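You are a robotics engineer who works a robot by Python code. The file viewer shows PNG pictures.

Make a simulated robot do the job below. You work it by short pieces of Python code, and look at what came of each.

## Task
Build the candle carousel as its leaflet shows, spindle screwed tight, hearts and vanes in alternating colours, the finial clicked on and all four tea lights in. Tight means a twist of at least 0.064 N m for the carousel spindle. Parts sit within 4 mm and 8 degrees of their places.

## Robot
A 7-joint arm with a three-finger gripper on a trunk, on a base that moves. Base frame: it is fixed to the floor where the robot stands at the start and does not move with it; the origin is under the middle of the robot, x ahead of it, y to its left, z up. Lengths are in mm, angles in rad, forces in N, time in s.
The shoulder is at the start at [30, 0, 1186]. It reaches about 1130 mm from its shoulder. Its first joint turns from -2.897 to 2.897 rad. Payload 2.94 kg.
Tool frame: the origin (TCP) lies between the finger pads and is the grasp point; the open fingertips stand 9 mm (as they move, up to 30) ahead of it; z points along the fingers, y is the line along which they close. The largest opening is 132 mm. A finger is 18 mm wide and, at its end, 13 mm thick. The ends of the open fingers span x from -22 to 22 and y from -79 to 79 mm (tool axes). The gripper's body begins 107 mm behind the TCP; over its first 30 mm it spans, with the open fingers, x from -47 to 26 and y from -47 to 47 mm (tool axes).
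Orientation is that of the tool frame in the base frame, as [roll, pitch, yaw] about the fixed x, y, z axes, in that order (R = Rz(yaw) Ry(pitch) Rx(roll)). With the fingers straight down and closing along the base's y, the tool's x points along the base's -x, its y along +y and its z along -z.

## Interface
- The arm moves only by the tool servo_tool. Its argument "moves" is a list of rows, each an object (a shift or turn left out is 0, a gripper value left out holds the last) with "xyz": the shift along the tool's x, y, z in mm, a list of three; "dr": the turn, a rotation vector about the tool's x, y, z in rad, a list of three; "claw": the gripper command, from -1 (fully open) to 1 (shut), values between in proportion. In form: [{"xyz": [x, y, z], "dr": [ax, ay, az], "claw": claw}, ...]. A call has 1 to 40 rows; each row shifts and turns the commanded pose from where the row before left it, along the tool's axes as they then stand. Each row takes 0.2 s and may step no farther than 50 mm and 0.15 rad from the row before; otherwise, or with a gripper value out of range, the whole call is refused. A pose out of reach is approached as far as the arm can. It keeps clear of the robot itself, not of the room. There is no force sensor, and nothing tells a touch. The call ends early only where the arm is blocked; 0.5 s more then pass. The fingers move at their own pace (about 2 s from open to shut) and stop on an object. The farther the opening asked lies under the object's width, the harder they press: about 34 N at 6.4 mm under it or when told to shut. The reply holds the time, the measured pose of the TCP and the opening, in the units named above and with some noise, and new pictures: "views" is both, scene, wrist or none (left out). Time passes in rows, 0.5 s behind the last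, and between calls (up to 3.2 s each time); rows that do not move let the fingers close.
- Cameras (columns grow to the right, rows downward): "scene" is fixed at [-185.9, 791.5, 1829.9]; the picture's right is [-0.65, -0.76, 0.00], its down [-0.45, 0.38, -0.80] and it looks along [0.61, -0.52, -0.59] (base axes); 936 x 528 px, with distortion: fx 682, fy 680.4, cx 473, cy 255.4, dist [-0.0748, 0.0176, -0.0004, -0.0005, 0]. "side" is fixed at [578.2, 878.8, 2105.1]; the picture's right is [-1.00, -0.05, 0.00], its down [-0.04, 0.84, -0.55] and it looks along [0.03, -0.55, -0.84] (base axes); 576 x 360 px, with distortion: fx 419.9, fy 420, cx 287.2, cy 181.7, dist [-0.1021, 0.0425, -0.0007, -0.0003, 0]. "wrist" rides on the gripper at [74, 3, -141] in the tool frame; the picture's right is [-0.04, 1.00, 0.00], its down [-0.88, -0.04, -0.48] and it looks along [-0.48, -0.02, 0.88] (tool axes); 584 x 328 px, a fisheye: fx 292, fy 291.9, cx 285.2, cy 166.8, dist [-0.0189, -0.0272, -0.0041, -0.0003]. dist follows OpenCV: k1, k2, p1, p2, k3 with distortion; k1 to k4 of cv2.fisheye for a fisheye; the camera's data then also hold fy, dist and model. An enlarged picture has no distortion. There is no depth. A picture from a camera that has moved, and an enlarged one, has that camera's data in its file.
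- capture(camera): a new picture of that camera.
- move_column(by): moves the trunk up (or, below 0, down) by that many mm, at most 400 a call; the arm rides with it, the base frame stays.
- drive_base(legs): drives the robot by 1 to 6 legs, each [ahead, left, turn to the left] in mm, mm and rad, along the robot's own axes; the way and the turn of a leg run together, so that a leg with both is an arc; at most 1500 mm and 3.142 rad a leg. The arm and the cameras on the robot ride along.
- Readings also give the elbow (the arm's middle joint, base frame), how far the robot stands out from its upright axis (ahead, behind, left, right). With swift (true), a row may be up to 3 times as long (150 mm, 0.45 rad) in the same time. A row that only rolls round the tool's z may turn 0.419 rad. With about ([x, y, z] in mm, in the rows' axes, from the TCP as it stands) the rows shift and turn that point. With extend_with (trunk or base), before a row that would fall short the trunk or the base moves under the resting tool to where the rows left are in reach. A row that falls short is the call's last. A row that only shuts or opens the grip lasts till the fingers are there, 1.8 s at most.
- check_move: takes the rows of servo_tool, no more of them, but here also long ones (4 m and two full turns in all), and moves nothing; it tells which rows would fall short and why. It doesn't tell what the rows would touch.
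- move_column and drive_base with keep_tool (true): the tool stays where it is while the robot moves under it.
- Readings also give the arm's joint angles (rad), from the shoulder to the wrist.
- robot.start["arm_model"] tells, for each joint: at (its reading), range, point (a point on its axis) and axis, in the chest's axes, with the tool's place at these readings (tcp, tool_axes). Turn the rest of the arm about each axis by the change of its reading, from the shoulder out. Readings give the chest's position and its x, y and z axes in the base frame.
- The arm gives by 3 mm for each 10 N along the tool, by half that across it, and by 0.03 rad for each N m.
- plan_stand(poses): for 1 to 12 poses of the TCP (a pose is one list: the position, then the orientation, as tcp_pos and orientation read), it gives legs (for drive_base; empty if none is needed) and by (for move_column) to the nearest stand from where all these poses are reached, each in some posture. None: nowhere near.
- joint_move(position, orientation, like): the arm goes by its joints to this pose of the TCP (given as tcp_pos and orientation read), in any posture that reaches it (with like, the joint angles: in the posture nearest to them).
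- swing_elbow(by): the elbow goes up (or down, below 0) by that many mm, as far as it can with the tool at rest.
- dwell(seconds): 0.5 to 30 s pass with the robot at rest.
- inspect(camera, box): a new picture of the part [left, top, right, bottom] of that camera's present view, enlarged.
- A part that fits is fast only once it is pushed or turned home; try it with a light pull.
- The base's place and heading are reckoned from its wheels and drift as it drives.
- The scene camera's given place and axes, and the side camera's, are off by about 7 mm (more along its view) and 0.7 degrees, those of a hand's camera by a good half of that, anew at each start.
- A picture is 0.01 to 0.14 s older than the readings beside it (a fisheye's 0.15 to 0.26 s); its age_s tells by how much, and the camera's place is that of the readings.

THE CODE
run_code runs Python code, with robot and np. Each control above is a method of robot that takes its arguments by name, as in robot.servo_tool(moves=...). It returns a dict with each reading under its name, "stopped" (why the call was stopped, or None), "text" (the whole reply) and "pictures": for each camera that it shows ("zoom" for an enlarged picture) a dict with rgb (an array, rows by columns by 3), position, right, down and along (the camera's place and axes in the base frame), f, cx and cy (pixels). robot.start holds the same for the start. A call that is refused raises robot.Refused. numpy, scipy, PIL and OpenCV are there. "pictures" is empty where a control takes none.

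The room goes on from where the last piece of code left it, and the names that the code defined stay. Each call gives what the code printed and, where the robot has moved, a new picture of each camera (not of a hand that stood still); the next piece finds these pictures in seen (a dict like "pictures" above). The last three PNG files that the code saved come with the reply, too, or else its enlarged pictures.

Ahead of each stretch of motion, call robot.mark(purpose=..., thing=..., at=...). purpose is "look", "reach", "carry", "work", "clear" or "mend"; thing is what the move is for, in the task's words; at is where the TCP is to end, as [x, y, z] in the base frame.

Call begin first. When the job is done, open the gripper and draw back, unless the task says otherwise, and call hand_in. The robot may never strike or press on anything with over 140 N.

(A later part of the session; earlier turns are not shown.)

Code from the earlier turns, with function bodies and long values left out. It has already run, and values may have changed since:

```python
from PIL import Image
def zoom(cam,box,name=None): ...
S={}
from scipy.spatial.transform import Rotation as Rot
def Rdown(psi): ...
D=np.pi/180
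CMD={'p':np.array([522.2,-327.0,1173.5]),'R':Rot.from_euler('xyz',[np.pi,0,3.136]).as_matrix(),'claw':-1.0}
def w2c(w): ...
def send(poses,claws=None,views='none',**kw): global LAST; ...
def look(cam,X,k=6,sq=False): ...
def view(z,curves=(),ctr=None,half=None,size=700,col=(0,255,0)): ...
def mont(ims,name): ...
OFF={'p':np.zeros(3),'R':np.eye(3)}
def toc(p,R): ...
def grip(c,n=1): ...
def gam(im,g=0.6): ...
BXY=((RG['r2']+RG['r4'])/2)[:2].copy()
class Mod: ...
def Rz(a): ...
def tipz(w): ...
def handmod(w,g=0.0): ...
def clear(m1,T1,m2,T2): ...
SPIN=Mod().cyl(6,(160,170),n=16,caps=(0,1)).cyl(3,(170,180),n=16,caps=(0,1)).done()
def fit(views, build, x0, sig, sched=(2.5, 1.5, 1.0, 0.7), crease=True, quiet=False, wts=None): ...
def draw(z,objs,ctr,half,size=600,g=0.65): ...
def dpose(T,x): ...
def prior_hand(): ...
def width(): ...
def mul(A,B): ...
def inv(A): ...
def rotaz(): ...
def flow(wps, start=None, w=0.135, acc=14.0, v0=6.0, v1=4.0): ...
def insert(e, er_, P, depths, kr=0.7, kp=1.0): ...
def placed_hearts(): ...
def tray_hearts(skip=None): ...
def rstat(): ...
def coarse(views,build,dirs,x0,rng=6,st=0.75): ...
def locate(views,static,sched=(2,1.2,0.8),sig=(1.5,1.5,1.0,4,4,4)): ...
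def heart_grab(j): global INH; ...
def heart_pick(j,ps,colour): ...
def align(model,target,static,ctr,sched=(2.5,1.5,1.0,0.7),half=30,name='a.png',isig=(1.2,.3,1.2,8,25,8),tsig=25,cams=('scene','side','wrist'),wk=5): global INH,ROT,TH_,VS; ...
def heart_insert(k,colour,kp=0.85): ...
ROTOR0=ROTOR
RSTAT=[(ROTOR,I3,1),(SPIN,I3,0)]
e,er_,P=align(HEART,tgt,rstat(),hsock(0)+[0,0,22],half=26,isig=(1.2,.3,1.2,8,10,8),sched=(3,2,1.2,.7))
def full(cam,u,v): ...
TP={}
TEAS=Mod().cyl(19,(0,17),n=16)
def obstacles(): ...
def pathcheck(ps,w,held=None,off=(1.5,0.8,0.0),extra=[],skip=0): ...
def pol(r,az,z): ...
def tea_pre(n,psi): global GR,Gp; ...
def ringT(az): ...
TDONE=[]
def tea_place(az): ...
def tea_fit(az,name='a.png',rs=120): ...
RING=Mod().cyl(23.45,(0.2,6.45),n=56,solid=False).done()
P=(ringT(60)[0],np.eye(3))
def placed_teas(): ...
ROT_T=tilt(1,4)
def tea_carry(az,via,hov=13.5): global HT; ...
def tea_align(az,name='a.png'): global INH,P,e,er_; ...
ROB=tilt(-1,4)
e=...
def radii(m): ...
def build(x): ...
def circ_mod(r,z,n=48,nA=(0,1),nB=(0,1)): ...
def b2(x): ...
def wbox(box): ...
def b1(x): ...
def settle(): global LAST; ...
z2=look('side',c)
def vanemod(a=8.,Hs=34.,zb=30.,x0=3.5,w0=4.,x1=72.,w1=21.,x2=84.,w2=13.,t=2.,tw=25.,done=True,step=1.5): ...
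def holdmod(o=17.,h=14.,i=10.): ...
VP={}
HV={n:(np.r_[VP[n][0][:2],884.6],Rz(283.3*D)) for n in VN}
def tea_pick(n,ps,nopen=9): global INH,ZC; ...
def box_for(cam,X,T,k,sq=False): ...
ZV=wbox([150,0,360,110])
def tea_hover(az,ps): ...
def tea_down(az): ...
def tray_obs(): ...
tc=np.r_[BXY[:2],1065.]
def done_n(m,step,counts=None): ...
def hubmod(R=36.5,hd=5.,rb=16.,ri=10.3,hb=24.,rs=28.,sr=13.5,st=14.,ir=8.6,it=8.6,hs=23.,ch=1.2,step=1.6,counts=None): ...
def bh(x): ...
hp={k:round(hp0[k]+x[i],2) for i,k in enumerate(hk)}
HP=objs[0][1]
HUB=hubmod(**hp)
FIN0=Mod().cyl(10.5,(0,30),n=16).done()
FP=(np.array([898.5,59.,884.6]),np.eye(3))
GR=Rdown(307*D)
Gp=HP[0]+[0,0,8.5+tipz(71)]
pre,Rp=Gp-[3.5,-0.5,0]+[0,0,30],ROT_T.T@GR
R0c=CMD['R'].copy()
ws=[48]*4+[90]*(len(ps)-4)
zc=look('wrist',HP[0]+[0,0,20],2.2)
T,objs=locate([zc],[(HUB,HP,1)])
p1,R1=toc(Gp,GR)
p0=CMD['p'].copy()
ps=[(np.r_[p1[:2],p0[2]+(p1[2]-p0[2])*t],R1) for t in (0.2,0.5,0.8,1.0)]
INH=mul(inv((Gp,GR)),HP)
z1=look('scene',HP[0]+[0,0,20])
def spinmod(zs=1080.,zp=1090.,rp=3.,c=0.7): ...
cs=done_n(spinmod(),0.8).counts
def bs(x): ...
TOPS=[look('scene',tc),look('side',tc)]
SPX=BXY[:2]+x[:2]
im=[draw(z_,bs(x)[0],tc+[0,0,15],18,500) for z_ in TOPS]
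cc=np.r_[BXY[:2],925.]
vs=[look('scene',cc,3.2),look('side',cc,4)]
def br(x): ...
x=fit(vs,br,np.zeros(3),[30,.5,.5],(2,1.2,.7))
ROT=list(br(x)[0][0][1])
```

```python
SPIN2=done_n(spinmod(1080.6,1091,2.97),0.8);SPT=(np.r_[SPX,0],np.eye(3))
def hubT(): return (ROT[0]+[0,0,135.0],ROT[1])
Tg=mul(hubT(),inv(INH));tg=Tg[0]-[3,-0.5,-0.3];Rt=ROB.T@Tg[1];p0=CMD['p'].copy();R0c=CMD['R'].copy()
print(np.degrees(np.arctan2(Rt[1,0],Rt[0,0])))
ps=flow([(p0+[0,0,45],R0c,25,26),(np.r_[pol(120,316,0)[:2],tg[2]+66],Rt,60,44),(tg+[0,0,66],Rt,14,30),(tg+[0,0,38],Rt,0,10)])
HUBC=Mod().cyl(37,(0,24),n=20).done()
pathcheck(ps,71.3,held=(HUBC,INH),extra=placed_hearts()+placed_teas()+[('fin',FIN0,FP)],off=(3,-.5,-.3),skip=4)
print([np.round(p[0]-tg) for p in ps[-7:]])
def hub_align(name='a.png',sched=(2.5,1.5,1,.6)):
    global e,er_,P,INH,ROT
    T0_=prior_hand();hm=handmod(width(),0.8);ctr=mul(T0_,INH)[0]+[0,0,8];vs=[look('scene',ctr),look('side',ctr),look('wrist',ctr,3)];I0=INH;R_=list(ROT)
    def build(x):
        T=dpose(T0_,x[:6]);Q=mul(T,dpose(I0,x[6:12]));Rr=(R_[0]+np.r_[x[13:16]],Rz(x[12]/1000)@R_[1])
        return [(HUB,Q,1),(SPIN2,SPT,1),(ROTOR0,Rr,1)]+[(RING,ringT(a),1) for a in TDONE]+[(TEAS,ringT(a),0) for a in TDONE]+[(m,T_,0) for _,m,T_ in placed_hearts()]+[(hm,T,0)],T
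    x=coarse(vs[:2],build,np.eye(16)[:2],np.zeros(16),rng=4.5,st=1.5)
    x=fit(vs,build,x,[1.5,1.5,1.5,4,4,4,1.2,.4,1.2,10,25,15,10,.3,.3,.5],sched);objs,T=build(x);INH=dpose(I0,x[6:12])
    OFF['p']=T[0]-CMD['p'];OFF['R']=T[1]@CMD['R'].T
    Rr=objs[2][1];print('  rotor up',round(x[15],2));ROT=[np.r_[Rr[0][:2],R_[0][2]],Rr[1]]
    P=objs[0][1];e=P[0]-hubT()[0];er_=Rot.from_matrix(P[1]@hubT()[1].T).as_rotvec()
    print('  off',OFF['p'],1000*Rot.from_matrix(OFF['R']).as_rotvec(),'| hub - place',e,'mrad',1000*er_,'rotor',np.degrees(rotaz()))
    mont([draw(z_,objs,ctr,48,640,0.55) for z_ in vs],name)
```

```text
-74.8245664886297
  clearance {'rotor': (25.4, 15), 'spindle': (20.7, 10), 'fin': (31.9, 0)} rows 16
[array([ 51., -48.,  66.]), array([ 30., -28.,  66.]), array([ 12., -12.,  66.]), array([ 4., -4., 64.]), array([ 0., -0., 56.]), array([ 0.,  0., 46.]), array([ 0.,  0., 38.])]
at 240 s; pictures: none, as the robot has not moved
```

```python
robot.mark(purpose='carry',thing='hub',at=list(Tg[0]))
send(ps);settle();hub_align()
```

```text
t 244.0 cmd [ 631.33  258.38 1120.63] err [ 5.57  1.32 -0.43] rot err mrad [-0.5   6.85  3.94] w 71.3 q [-0.52 -0.    0.36  1.53  0.    1.26 -1.32]  
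  coarse 2.49 (np.float64(0.0), np.float64(-3.0))
  fit [-0.23 -1.91 -0.05  1.39  0.42 -0.8   1.52 -0.21  0.56 -1.25  6.4   0.42 -0.92 -0.15  0.03  0.37] sd [0.06 0.08 0.15 0.6  0.5  1.32 0.06 0.04 0.13 1.9  1.9  1.09 3.   0.05 0.06 0.2 ] sc/0:406/437 sc/2:115/132 si/0:662/706 si/2:300/351 si/5:52/60 si/6:63/73 wr/0:622/663 wr/2:173/190 wr/3:8/9 wr/4:4/5 wr/5:5/20 wr/6:11/24
  rotor up 0.37
  off [ 4.74 -0.33 -0.24] [0.24 7.28 2.81] | hub - place [ 2.38 -1.22 37.49] mrad [-5.25  2.81  3.32] rotor 15.120426113072401
at 245 s; pictures: scene, wrist, side, a.png
```

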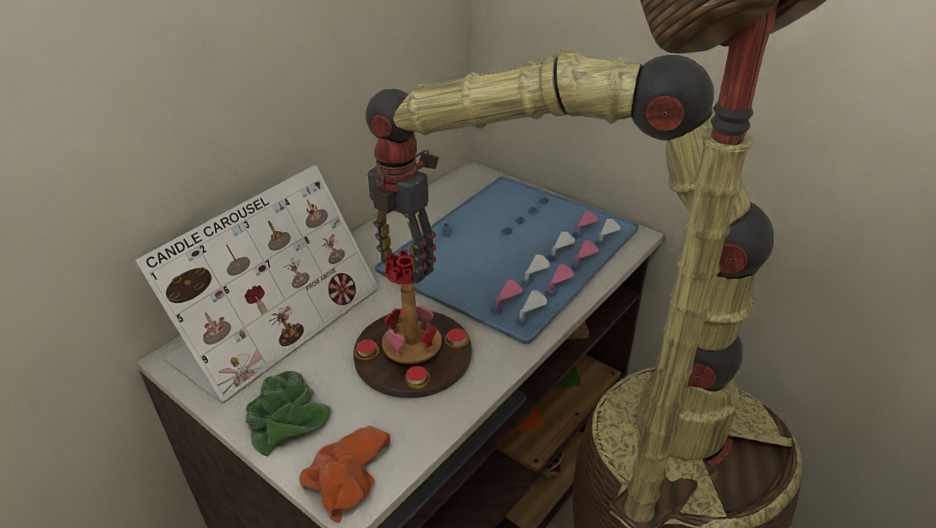

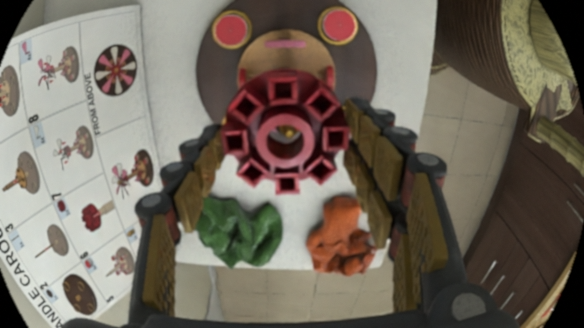

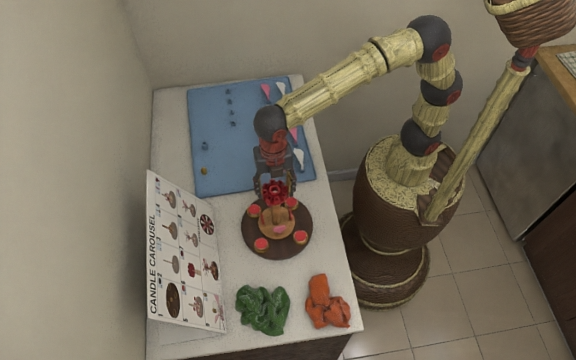

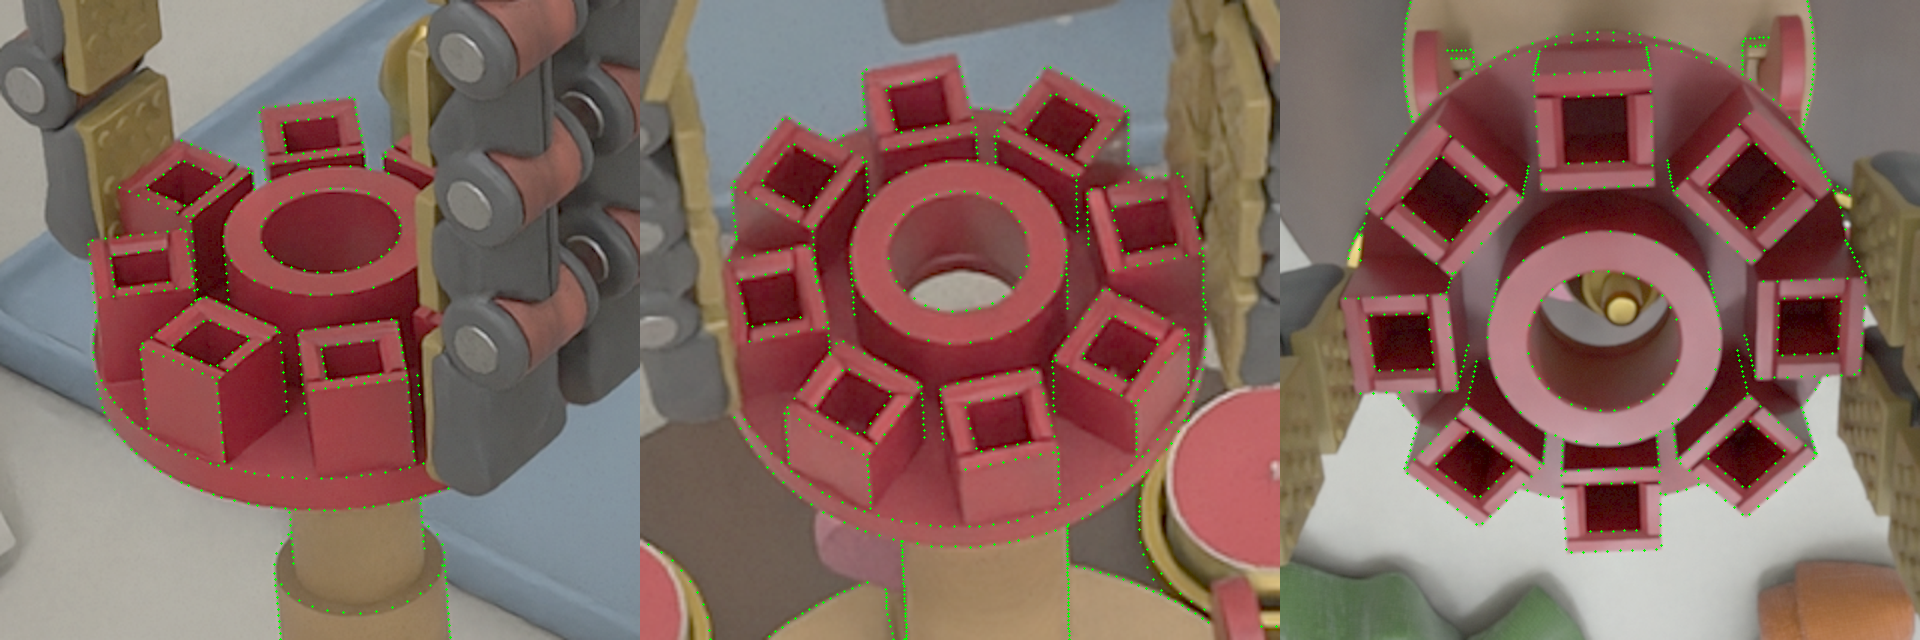

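```python
h=e[2];insert(e,er_,P,[3,7,h-27.5],kp=0.9,kr=0.5);settle();hub_align('b.png')
h=e[2];assert np.linalg.norm(e[:2])<1.5
insert(e,er_,P,[1.5,5,10,16,h-5,h-2],kp=0.8,kr=0.3);settle();hub_align('c.png')
```

```text
t 245.6 cmd [ 629.15  259.39 1110.63] err [5.25 1.91 0.17] rot err mrad [-0.53  2.55  5.6 ] w 71.3 q [-0.53 -0.01  0.37  1.55  0.    1.23 -1.32]  
  coarse 2.52 (np.float64(0.0), np.float64(-1.5))
  fit [-0.27 -1.69 -0.28  3.42  1.19 -0.71 -0.01 -0.02  0.04  1.07  0.98  0.47 -1.05  0.03 -0.06  0.62] sd [0.06 0.08 0.14 0.61 0.5  1.21 0.06 0.04 0.13 1.91 1.89 1.06 2.85 0.06 0.06 0.2 ] sc/0:409/437 sc/2:113/126 sc/6:2/3 si/0:672/710 si/2:290/355 si/5:43/50 si/6:69/73 wr/0:614/663 wr/2:184/197 wr/3:9/11 wr/4:4/6 wr/5:6/20 wr/6:14/24
  rotor up 0.62
  off [ 4.16 -0.24 -0.47] [2.91 4.36 5.14] | hub - place [-0.25  0.14 27.23] mrad [-0.62 -2.8   4.52] rotor 15.060213651575038
t 247.5 cmd [ 629.38  259.27 1085.4 ] err [ 3.32  0.83 -1.5 ] rot err mrad [1.22 2.24 6.96] w 71.3 q [-0.52 -0.01  0.4   1.58  0.    1.17 -1.32]  
  coarse 2.89 (np.float64(0.0), np.float64(-1.5))
  fit [ 0.25 -2.17 -0.25  0.3   1.66  0.08  0.04  0.03 -0.14  0.88 -1.97  0.59  0.69 -0.16 -0.31  0.04] sd [0.05 0.08 0.14 0.63 0.53 1.14 0.06 0.04 0.13 1.93 1.93 1.06 2.46 0.05 0.06 0.13] sc/0:401/425 sc/1:76/97 sc/2:167/210 sc/6:16/19 si/0:660/700 si/1:78/95 si/2:295/357 si/5:36/40 si/6:63/73 wr/0:604/658 wr/1:61/94 wr/2:171/189 wr/3:5/8 wr/4:2/2 wr/5:12/22 wr/6:21/27
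  rotor up 0.04
  off [ 3.2  -0.94 -1.04] [1.82 3.23 7.84] | hub - place [-0.82 -0.45  1.58] mrad [ 0.61 -3.41  4.58] rotor 15.099839119956034
at 248 s; pictures: scene, wrist, side, b.png, c.png
```

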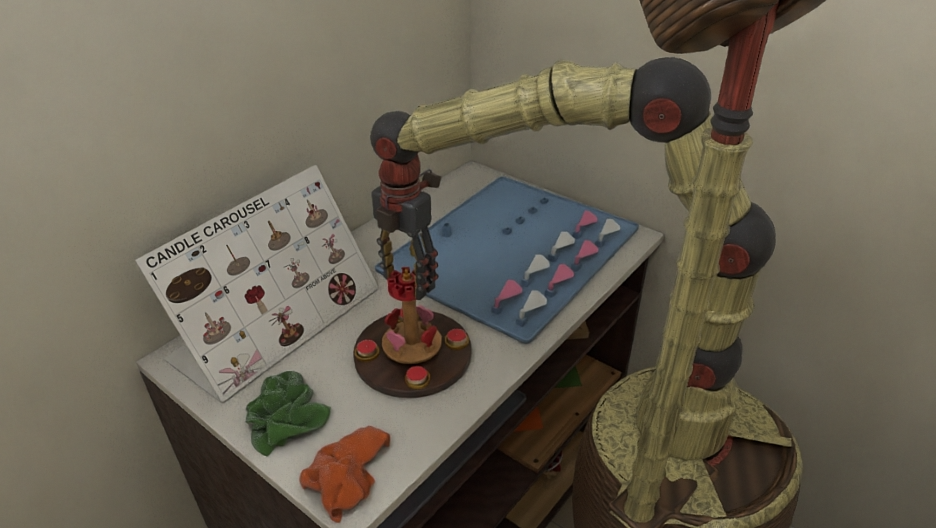

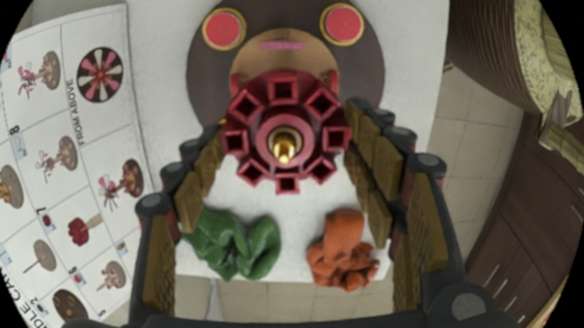

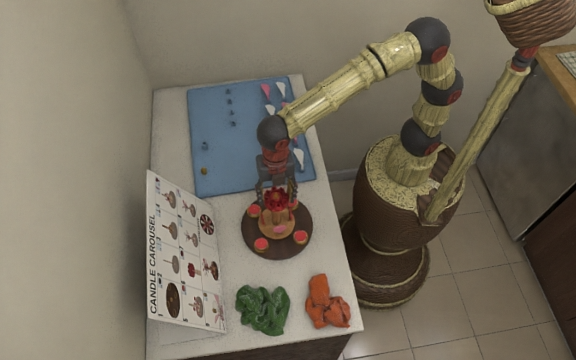

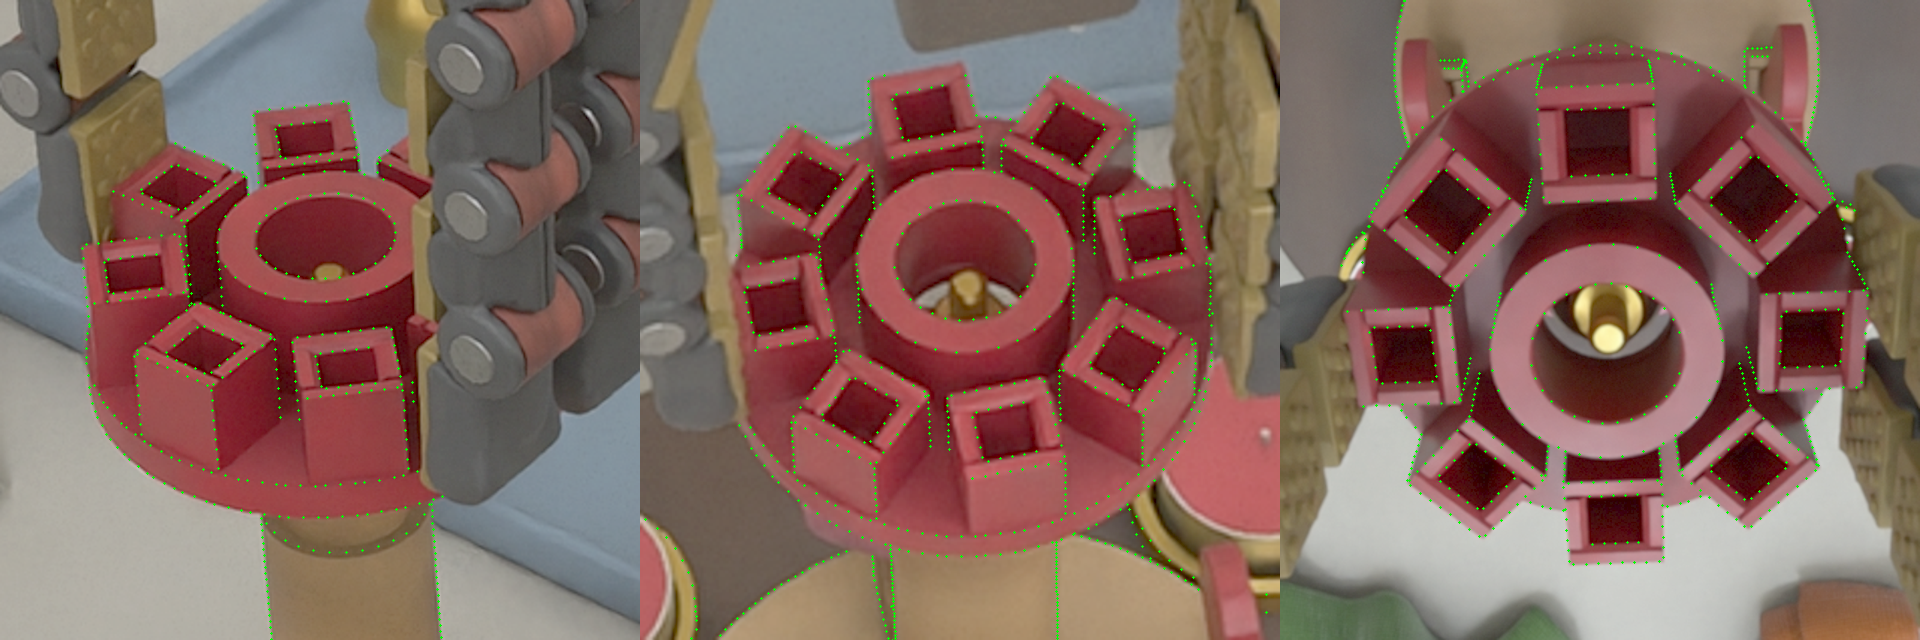

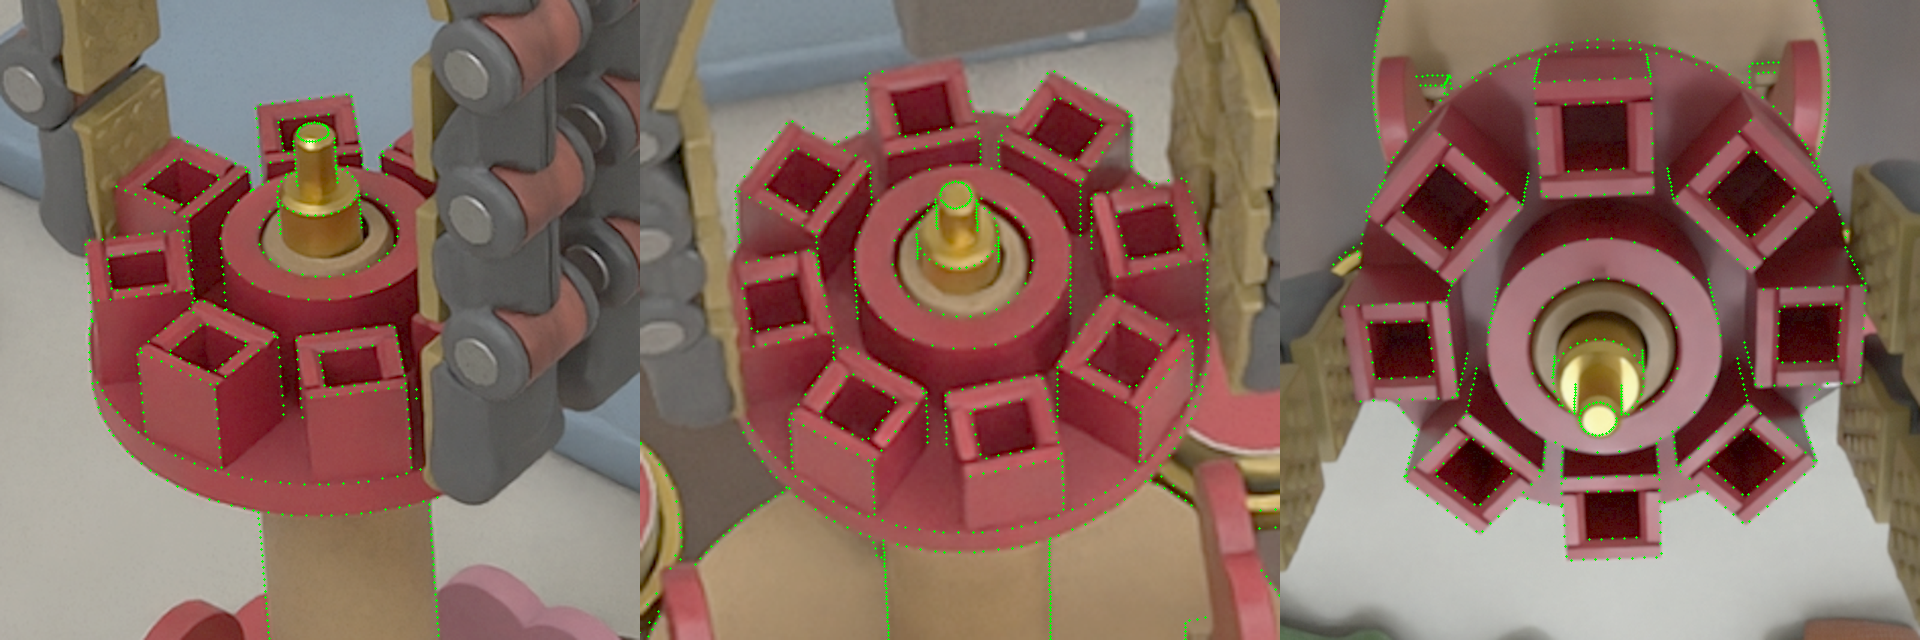

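```python
robot.mark(purpose='work',thing='hub',at=list(mul(hubT(),inv(INH))[0]))
h=e[2];z_seat=CMD['p'][2]-h
insert(e*[0.6,0.6,1],er_,P,[h,h+2.5,h+5.2,h+5.2],kp=1,kr=0);settle();hub_align('b.png')
p=CMD['p'].copy();R=CMD['R']
send([(np.r_[p[:2],z_seat+d],R) for d in (-2,1,3)]);settle();hub_align('c.png',sched=(3,2,1.2,.6))
```

```text
t 248.9 cmd [ 629.87  259.54 1078.63] err [3.83 0.76 5.17] rot err mrad [-1.24  3.64  6.96] w 71.3 q [-0.52 -0.01  0.4   1.57  0.01  1.17 -1.32]  
  coarse 2.86 (np.float64(0.0), np.float64(0.0))
  fit [ 0.19 -1.21 -0.72  2.45  0.13 -0.85  0.01 -0.01 -0.05 -1.35  0.88 -0.98  0.68  0.16  0.32 -0.05] sd [0.05 0.08 0.14 0.65 0.53 1.33 0.06 0.04 0.13 1.96 1.94 1.09 2.5  0.05 0.06 0.12] sc/0:395/418 sc/1:81/99 sc/2:203/231 sc/6:17/20 si/0:648/693 si/1:85/97 si/2:308/374 si/5:33/40 si/6:64/73 wr/0:609/656 wr/1:69/96 wr/2:180/214 wr/3:4/7 wr/4:1/1 wr/5:6/21 wr/6:12/24
  rotor up -0.05
  off [ 3.65 -0.64  3.79] [1.95 5.56 5.98] | hub - place [-0.12 -0.2  -0.33] mrad [-0.48 -0.01  3.03] rotor 15.13861873996105
t 250.4 cmd [ 629.87  259.54 1086.83] err [2.03 1.06 0.97] rot err mrad [3.15 2.76 6.96] w 71.3 q [-0.52 -0.01  0.39  1.57  0.01  1.18 -1.32]  
  coarse 2.84 (np.float64(0.0), np.float64(-1.5))
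  fit [ 0.9  -2.43 -0.6   0.2   1.19  0.13  0.01  0.01  0.04  0.53 -0.14  0.85  1.73 -0.05 -0.22 -0.14] sd [0.05 0.08 0.14 0.64 0.53 1.24 0.06 0.04 0.13 1.96 1.93 1.07 2.48 0.05 0.06 0.13] sc/0:398/424 sc/1:73/92 sc/2:178/199 sc/6:16/19 si/0:655/702 si/1:67/90 si/2:308/356 si/5:40/43 si/6:66/73 wr/0:605/660 wr/1:63/89 wr/2:165/189 wr/3:3/6 wr/4:1/2 wr/5:15/22 wr/6:21/27
  rotor up -0.14
  off [ 3.69 -1.07 -0.14] [2.18 3.58 7.08] | hub - place [ 0.04 -0.42  3.9 ] mrad [ 0.04 -2.46  1.55] rotor 15.237904526756518
at 251 s; pictures: scene, wrist, side, b.png, c.png
```

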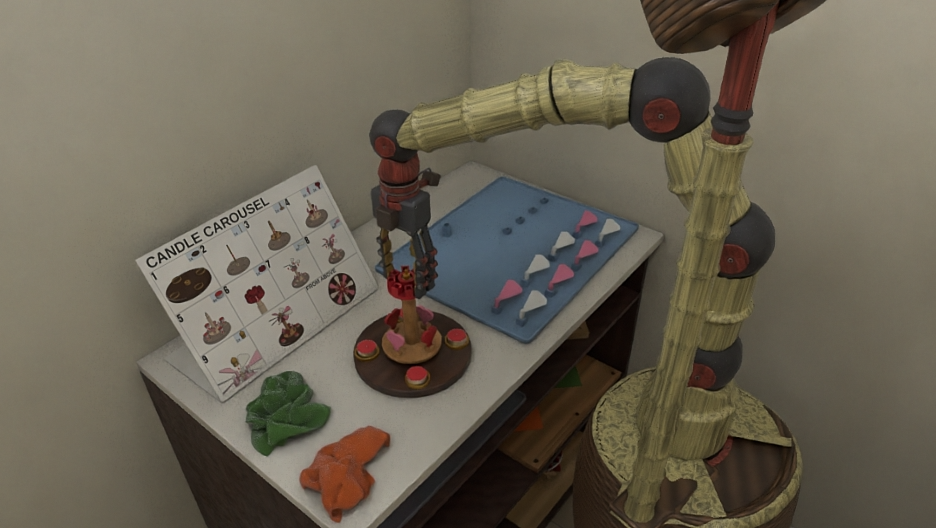

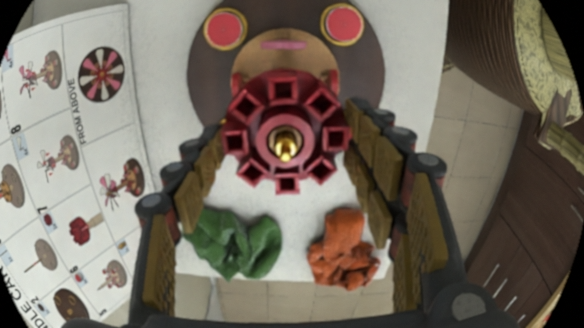

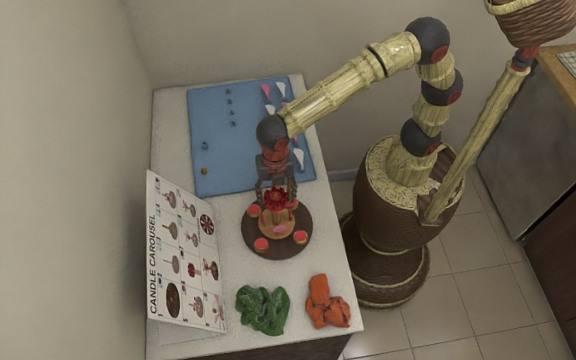

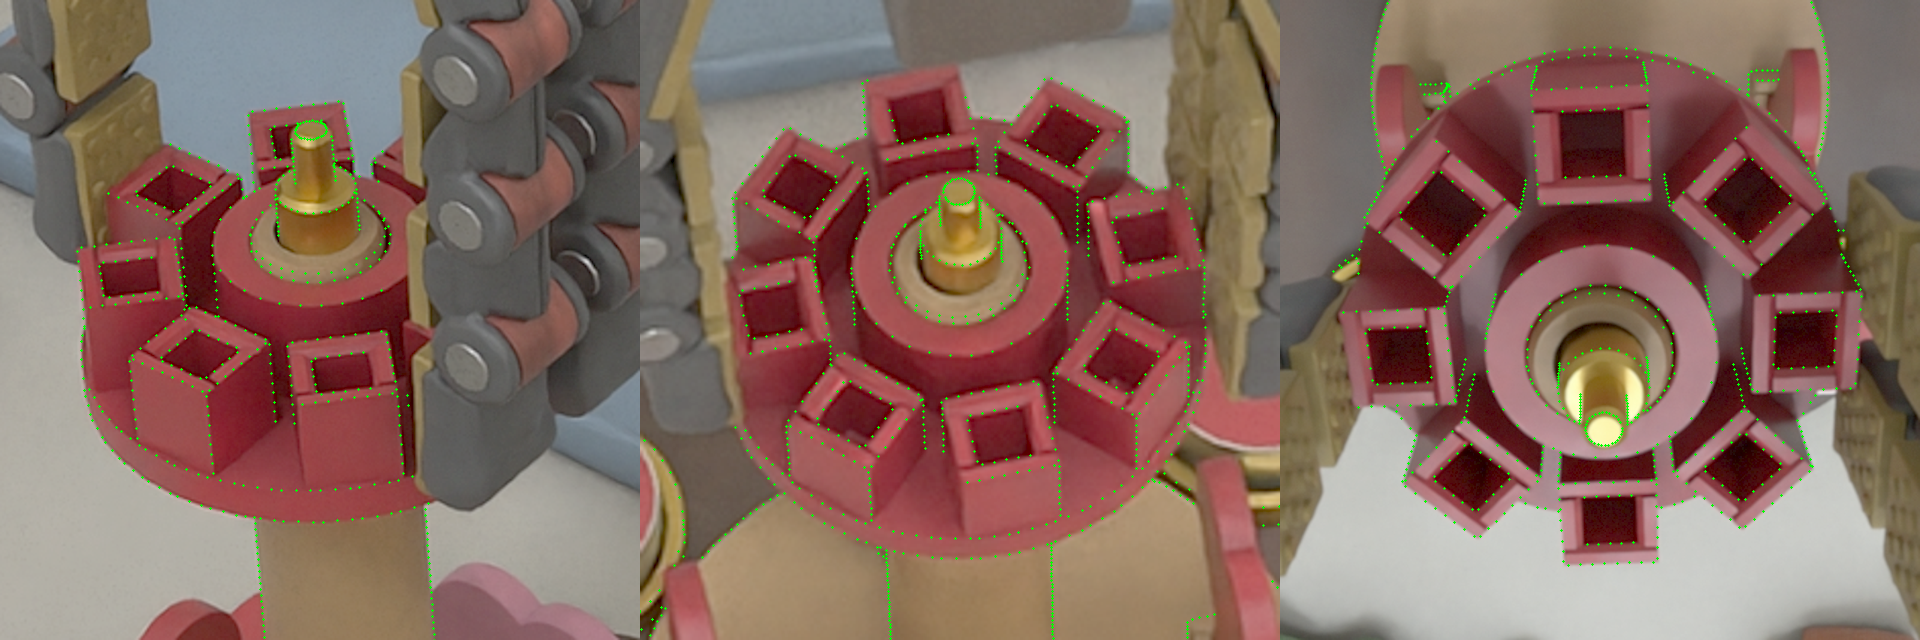

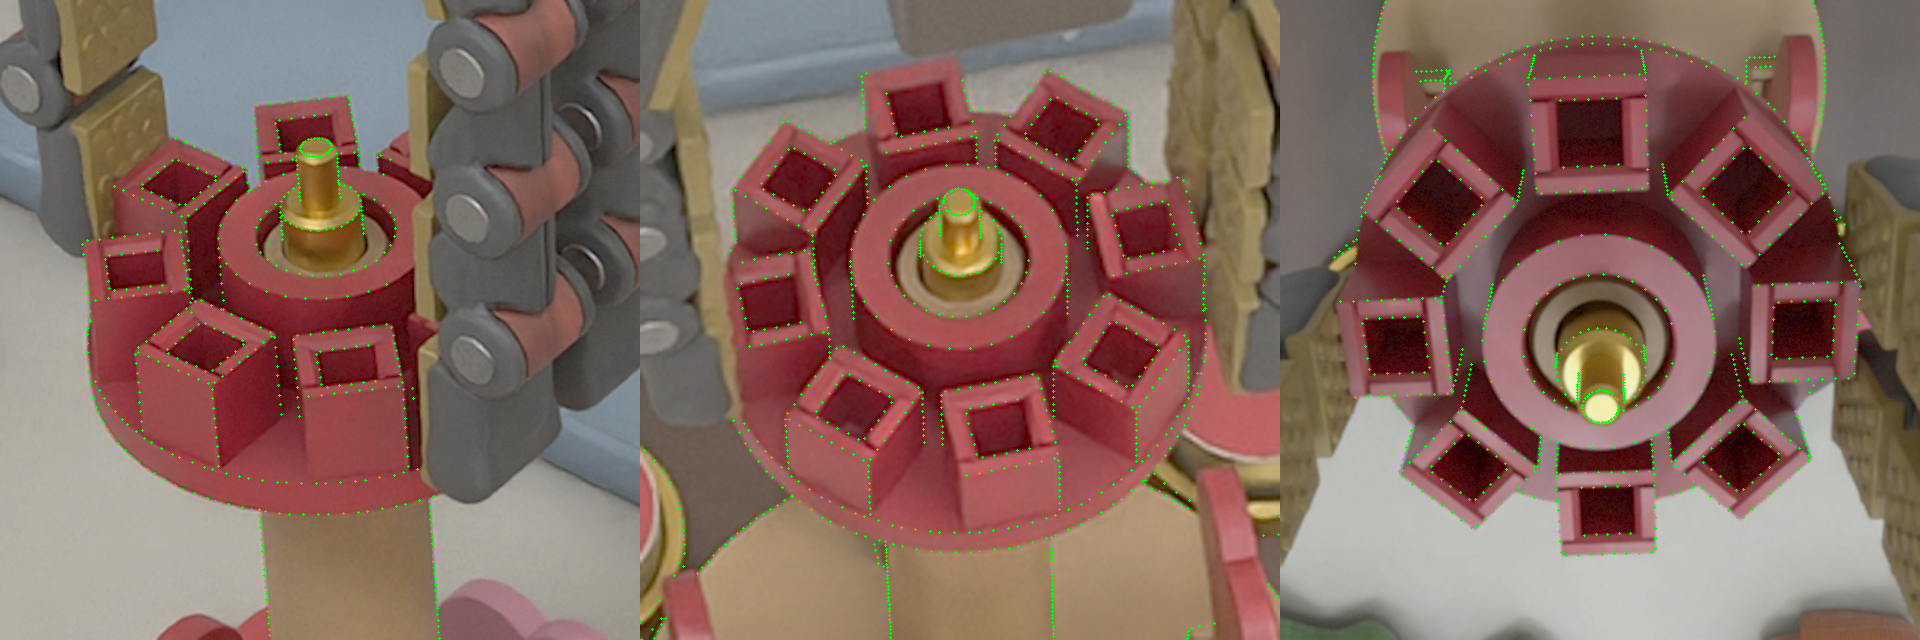

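```python
zs=[zoom('scene',b) for b in ([215,262,295,342],[180,330,280,410],[255,235,335,315])]
mont([gam(Image.fromarray(z['rgb']),0.8).resize((640,int(640*z['rgb'].shape[0]/z['rgb'].shape[1])),Image.BICUBIC) for z in zs],'a.png')
z=zoom('wrist',[0,0,190,328]);gam(Image.fromarray(z['rgb']),0.8).rotate(180).resize((760,1312),Image.BICUBIC).save('b.png')
```

```text
at 251 s; pictures: a.png, b.png
```

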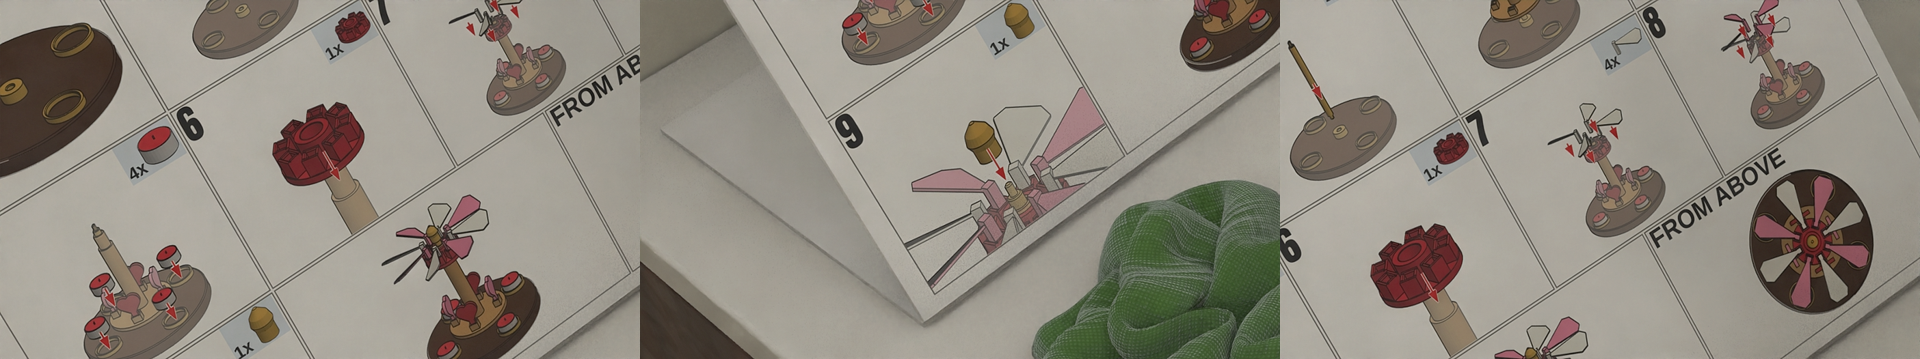

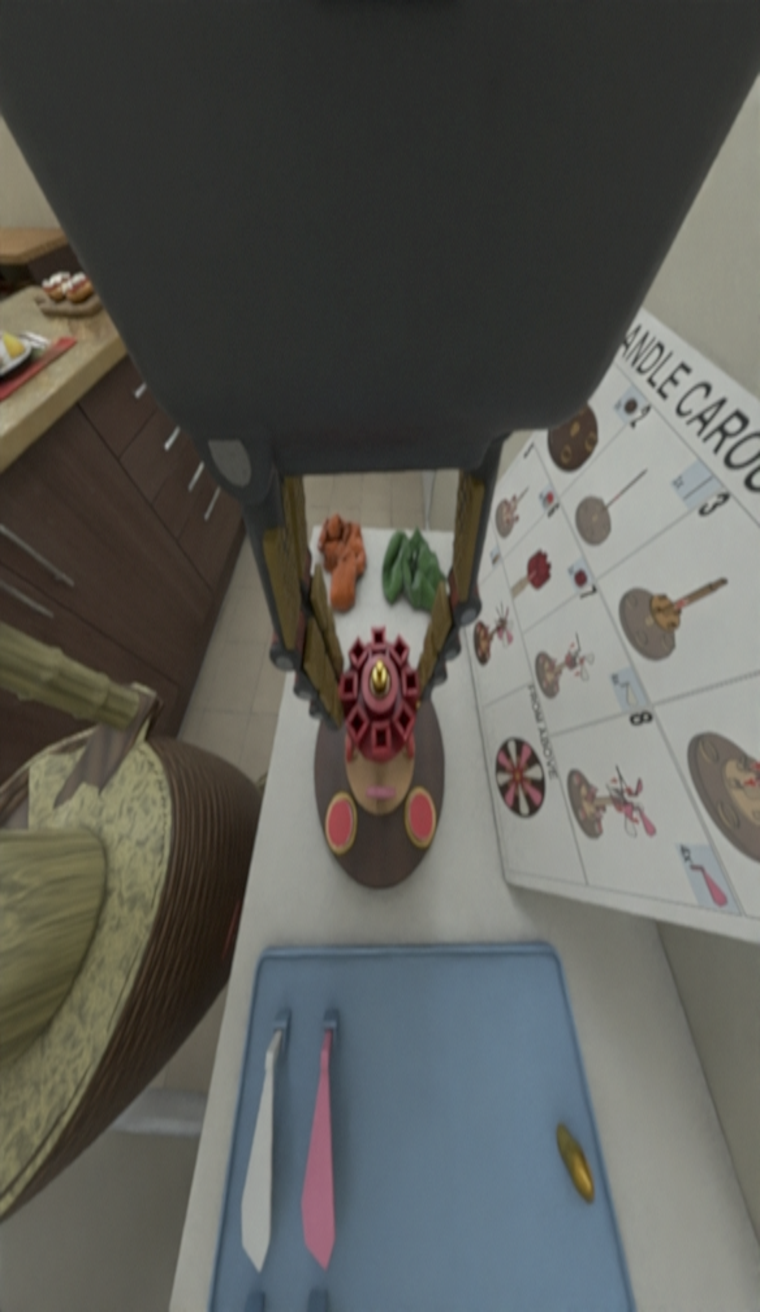

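```python
def vanemod(a=8.,Hs=34.,zb=30.,w0=3.2,x1=64.,w1=21.,x2=76.,w2=13.,t=2.,tw=25.,step=1.3,counts=None,x0=4.):
    m=Mod();m.box((-a/2,a/2),(-a/2,a/2),(0,Hs))
    v=np.array([0,np.cos(tw*D),np.sin(tw*D)])
    m.prism([(x0-0.1,-w0),(x1,-w1),(x2,-w2),(x2,w2),(x1,w1),(x0-0.1,w0)],[0,0,zb],[1,0,0],v,-t/2,t/2)
    return done_n(m,step,counts)
def holdmod(ox=16.,oy=16.,h=14.5,counts=None):
    return done_n(Mod().box((-ox/2,ox/2),(-oy/2,oy/2),(0,h)),1.5,counts)
vp0=dict(a=8.,Hs=33.3,zb=30.,w0=3.2,x1=64.,w1=21.,x2=76.,w2=13.,t=2.,tw=25.);vk=list(vp0);vcn=vanemod(**vp0).counts;hcn=holdmod().counts
cB=VP['B1'][0]+VP['B1'][1]@[35,0,25]
vsB=[look('scene',cB),look('side',cB)];TV0=(Gp0:=np.r_[TP['B'][0][:2],923.0],Rdown(200*D))
TV0=ZV['T'];_c={};VB0=VP['B1'];HB0=HV['B1']
def bv(x):
    key=tuple(np.round(x[:13],9))
    if key not in _c: _c[key]=(vanemod(**{k:vp0[k]+x[i] for i,k in enumerate(vk)},counts=vcn),holdmod(16+x[10],16+x[11],14.5+x[12],hcn))
    return [(_c[key][0],dpose(VB0,x[13:19]),1),(_c[key][1],dpose(HB0,np.r_[x[19:21],0,0,0,0]),1)],dpose(TV0,x[21:27])
x=np.zeros(27);x=coarse([ZV],bv,np.eye(27)[21:23],x,rng=4.5)
x=fit(vsB+[ZV],bv,x,[.3,1,1,1,2,1,2,1,.5,2, 1,1,1, 1,1,.01,15,25,25, 1,1, 3,3,2,5,5,5],(2,1.2,0.8,0.5))
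vp={k:round(float(vp0[k]+x[i]),2) for i,k in enumerate(vk)};print(vp,x[10:13]+[16,16,14.5])
objs,_=bv(x);print(objs[0][1][0],objs[1][1][0],np.degrees(Rot.from_matrix(Rz(283.3*D).T@objs[0][1][1]).as_rotvec()))
st=objs[0][1][0]+objs[0][1][1]@[6,0,26]
mont([draw(z_,objs,st,22,640) for z_ in vsB+[ZV]],'a.png')
```

```text
coarse 4.44 (np.float64(-0.75), np.float64(0.0))
  fit [-0.33  0.3  -0.57 -0.05  2.04 -0.26  1.82 -0.1  -1.46 -0.29 -0.29  0.84  1.13 -0.21  0.58 -0.   -3.9  -3.25  0.02 -0.11  0.51 -0.36 -0.6   0.16 -1.96  2.43
  2.18] sd [ 0.13  0.28  0.23  0.08  0.32  0.09  0.34  0.19  0.23  0.79  0.24  0.18  0.31  0.4   0.23  0.01  5.34 12.55  2.72  0.15  0.17  0.15  0.2   0.53  4.52  4.28
  2.44] sc/0:238/239 sc/1:65/79 si/0:140/218 si/1:27/63 wr/0:196/196 wr/1:33/34
{'a': 7.67, 'Hs': 33.6, 'zb': 29.43, 'w0': 3.15, 'x1': 66.04, 'w1': 20.74, 'x2': 77.82, 'w2': 12.9, 't': 0.54, 'tw': 24.71} [15.71 16.84 15.63]
[617.84  50.9  884.85] [617.94  50.83 884.6 ] [0.13 4.32 0.01]
at 251 s; pictures: a.png
```

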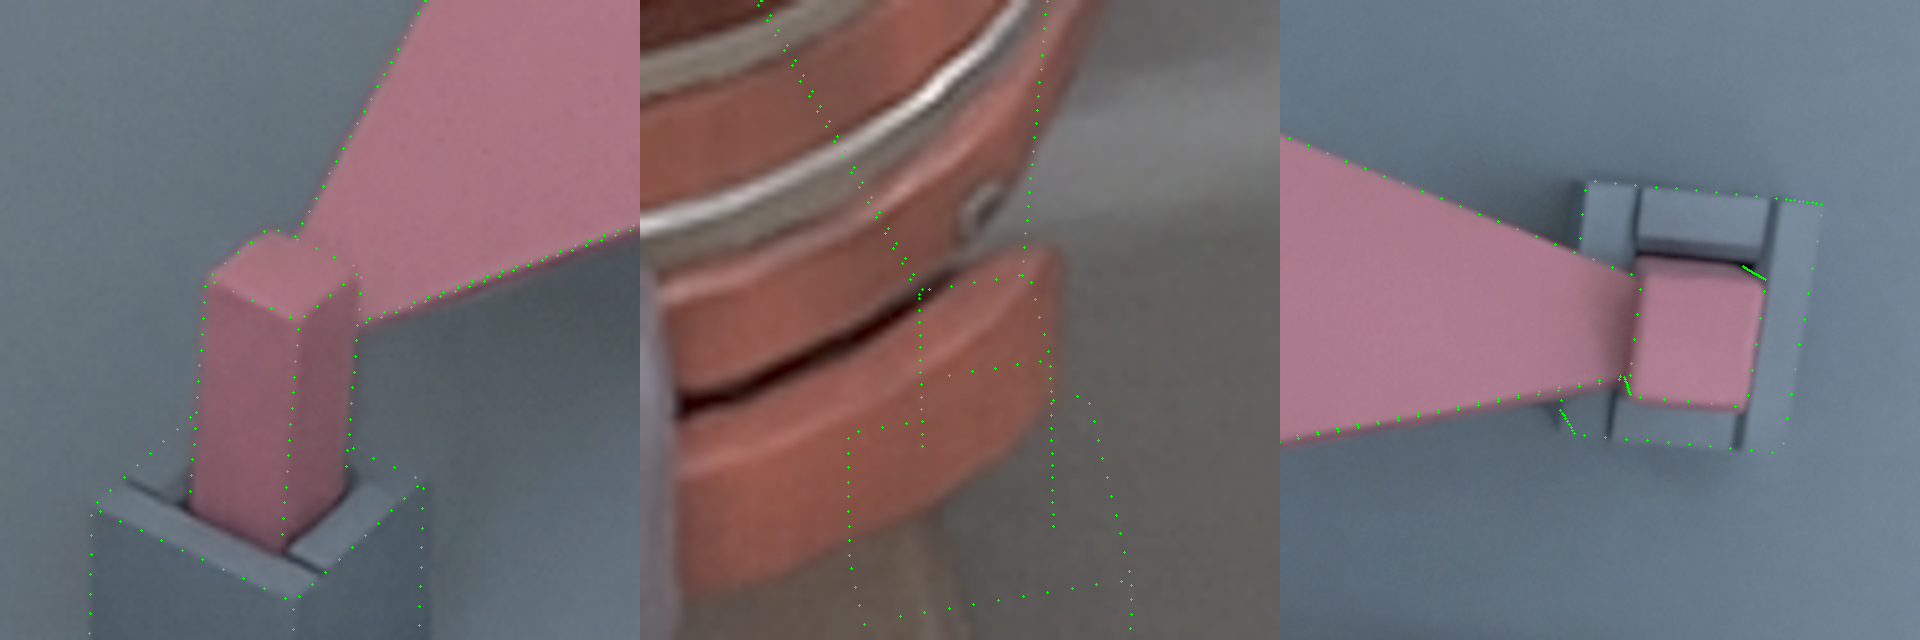

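```python
vsB=[look('scene',cB),z2];vp0.update(t=1.6,Hs=33.6,zb=29.3,x1=66,x2=78,w1=20.8,w0=3.15);_c={};TV0=ZV['T']
VB0=objs[0][1];HB0=objs[1][1]
x=fit(vsB+[ZV],bv,np.zeros(27),[.3,1,1,1,2,1,2,1,.02,2, 1,1,1, 1,1,.01,15,25,25, 1,1, 3,3,2,5,5,5],(1.2,0.8,0.5))
vp={k:round(float(vp0[k]+x[i]),2) for i,k in enumerate(vk)};print(vp,x[10:13]+[16,16,14.5])
objs,_=bv(x);print(objs[0][1][0],objs[1][1][0],np.degrees(Rot.from_matrix(Rz(283.3*D).T@objs[0][1][1]).as_rotvec()))
st=objs[0][1][0]+objs[0][1][1]@[6,0,26]
mont([draw(z_,objs,st,22,640) for z_ in vsB+[ZV]],'a.png')
mont([gam(view(z_,[],st,14,640)) for z_ in vsB+[ZV]],'b.png')
print({k:(z['cam'],z['rgb'].shape,round(z['f'])) for k,z in S.items()})
```

```text
fit [-0.42  0.26  0.43 -0.16  0.02 -0.22 -0.4  -0.14 -0.   -0.55 -0.33  0.97  1.36 -0.23  0.36  0.    3.19  2.63  1.81 -0.18  0.22 -0.14  0.41 -0.15 -3.82  3.49
  0.83] sd [ 0.12  0.25  0.22  0.08  0.3   0.08  0.29  0.22  0.02  0.74  0.24  0.15  0.28  0.35  0.21  0.01  5.14 11.29  2.24  0.11  0.15  0.13  0.18  0.49  4.51  4.13
  2.28] sc/0:187/239 sc/1:63/79 si/0:172/218 si/1:50/63 wr/0:151/196 wr/1:33/34
{'a': 7.58, 'Hs': 33.86, 'zb': 29.73, 'w0': 2.99, 'x1': 66.02, 'w1': 20.58, 'x2': 77.6, 'w2': 12.86, 't': 1.6, 'tw': 24.45} [15.67 16.97 15.86]
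[617.61  51.26 884.85] [617.76  51.04 884.6 ] [0.02 4.54 0.11]
{'s1': ('scene', (526, 936, 3), 4060), 's2': ('scene', (526, 936, 3), 4052), 's3': ('scene', (526, 936, 3), 3810), 's4': ('scene', (526, 936, 3), 4048), 's5': ('scene', (526, 936, 3), 4040), 's6': ('scene', (526, 936, 3), 2886), 'd1': ('side', (358, 576, 3), 2492), 'd2': ('side', (358, 576, 3), 2460), 'd3': ('side', (358, 576, 3), 2136), 'd4': ('side', (358, 576, 3), 2358), 'd5': ('side', (358, 576, 3), 2503), 'd6': ('side', (358, 576, 3), 2474)}
at 251 s; pictures: a.png, b.png
```

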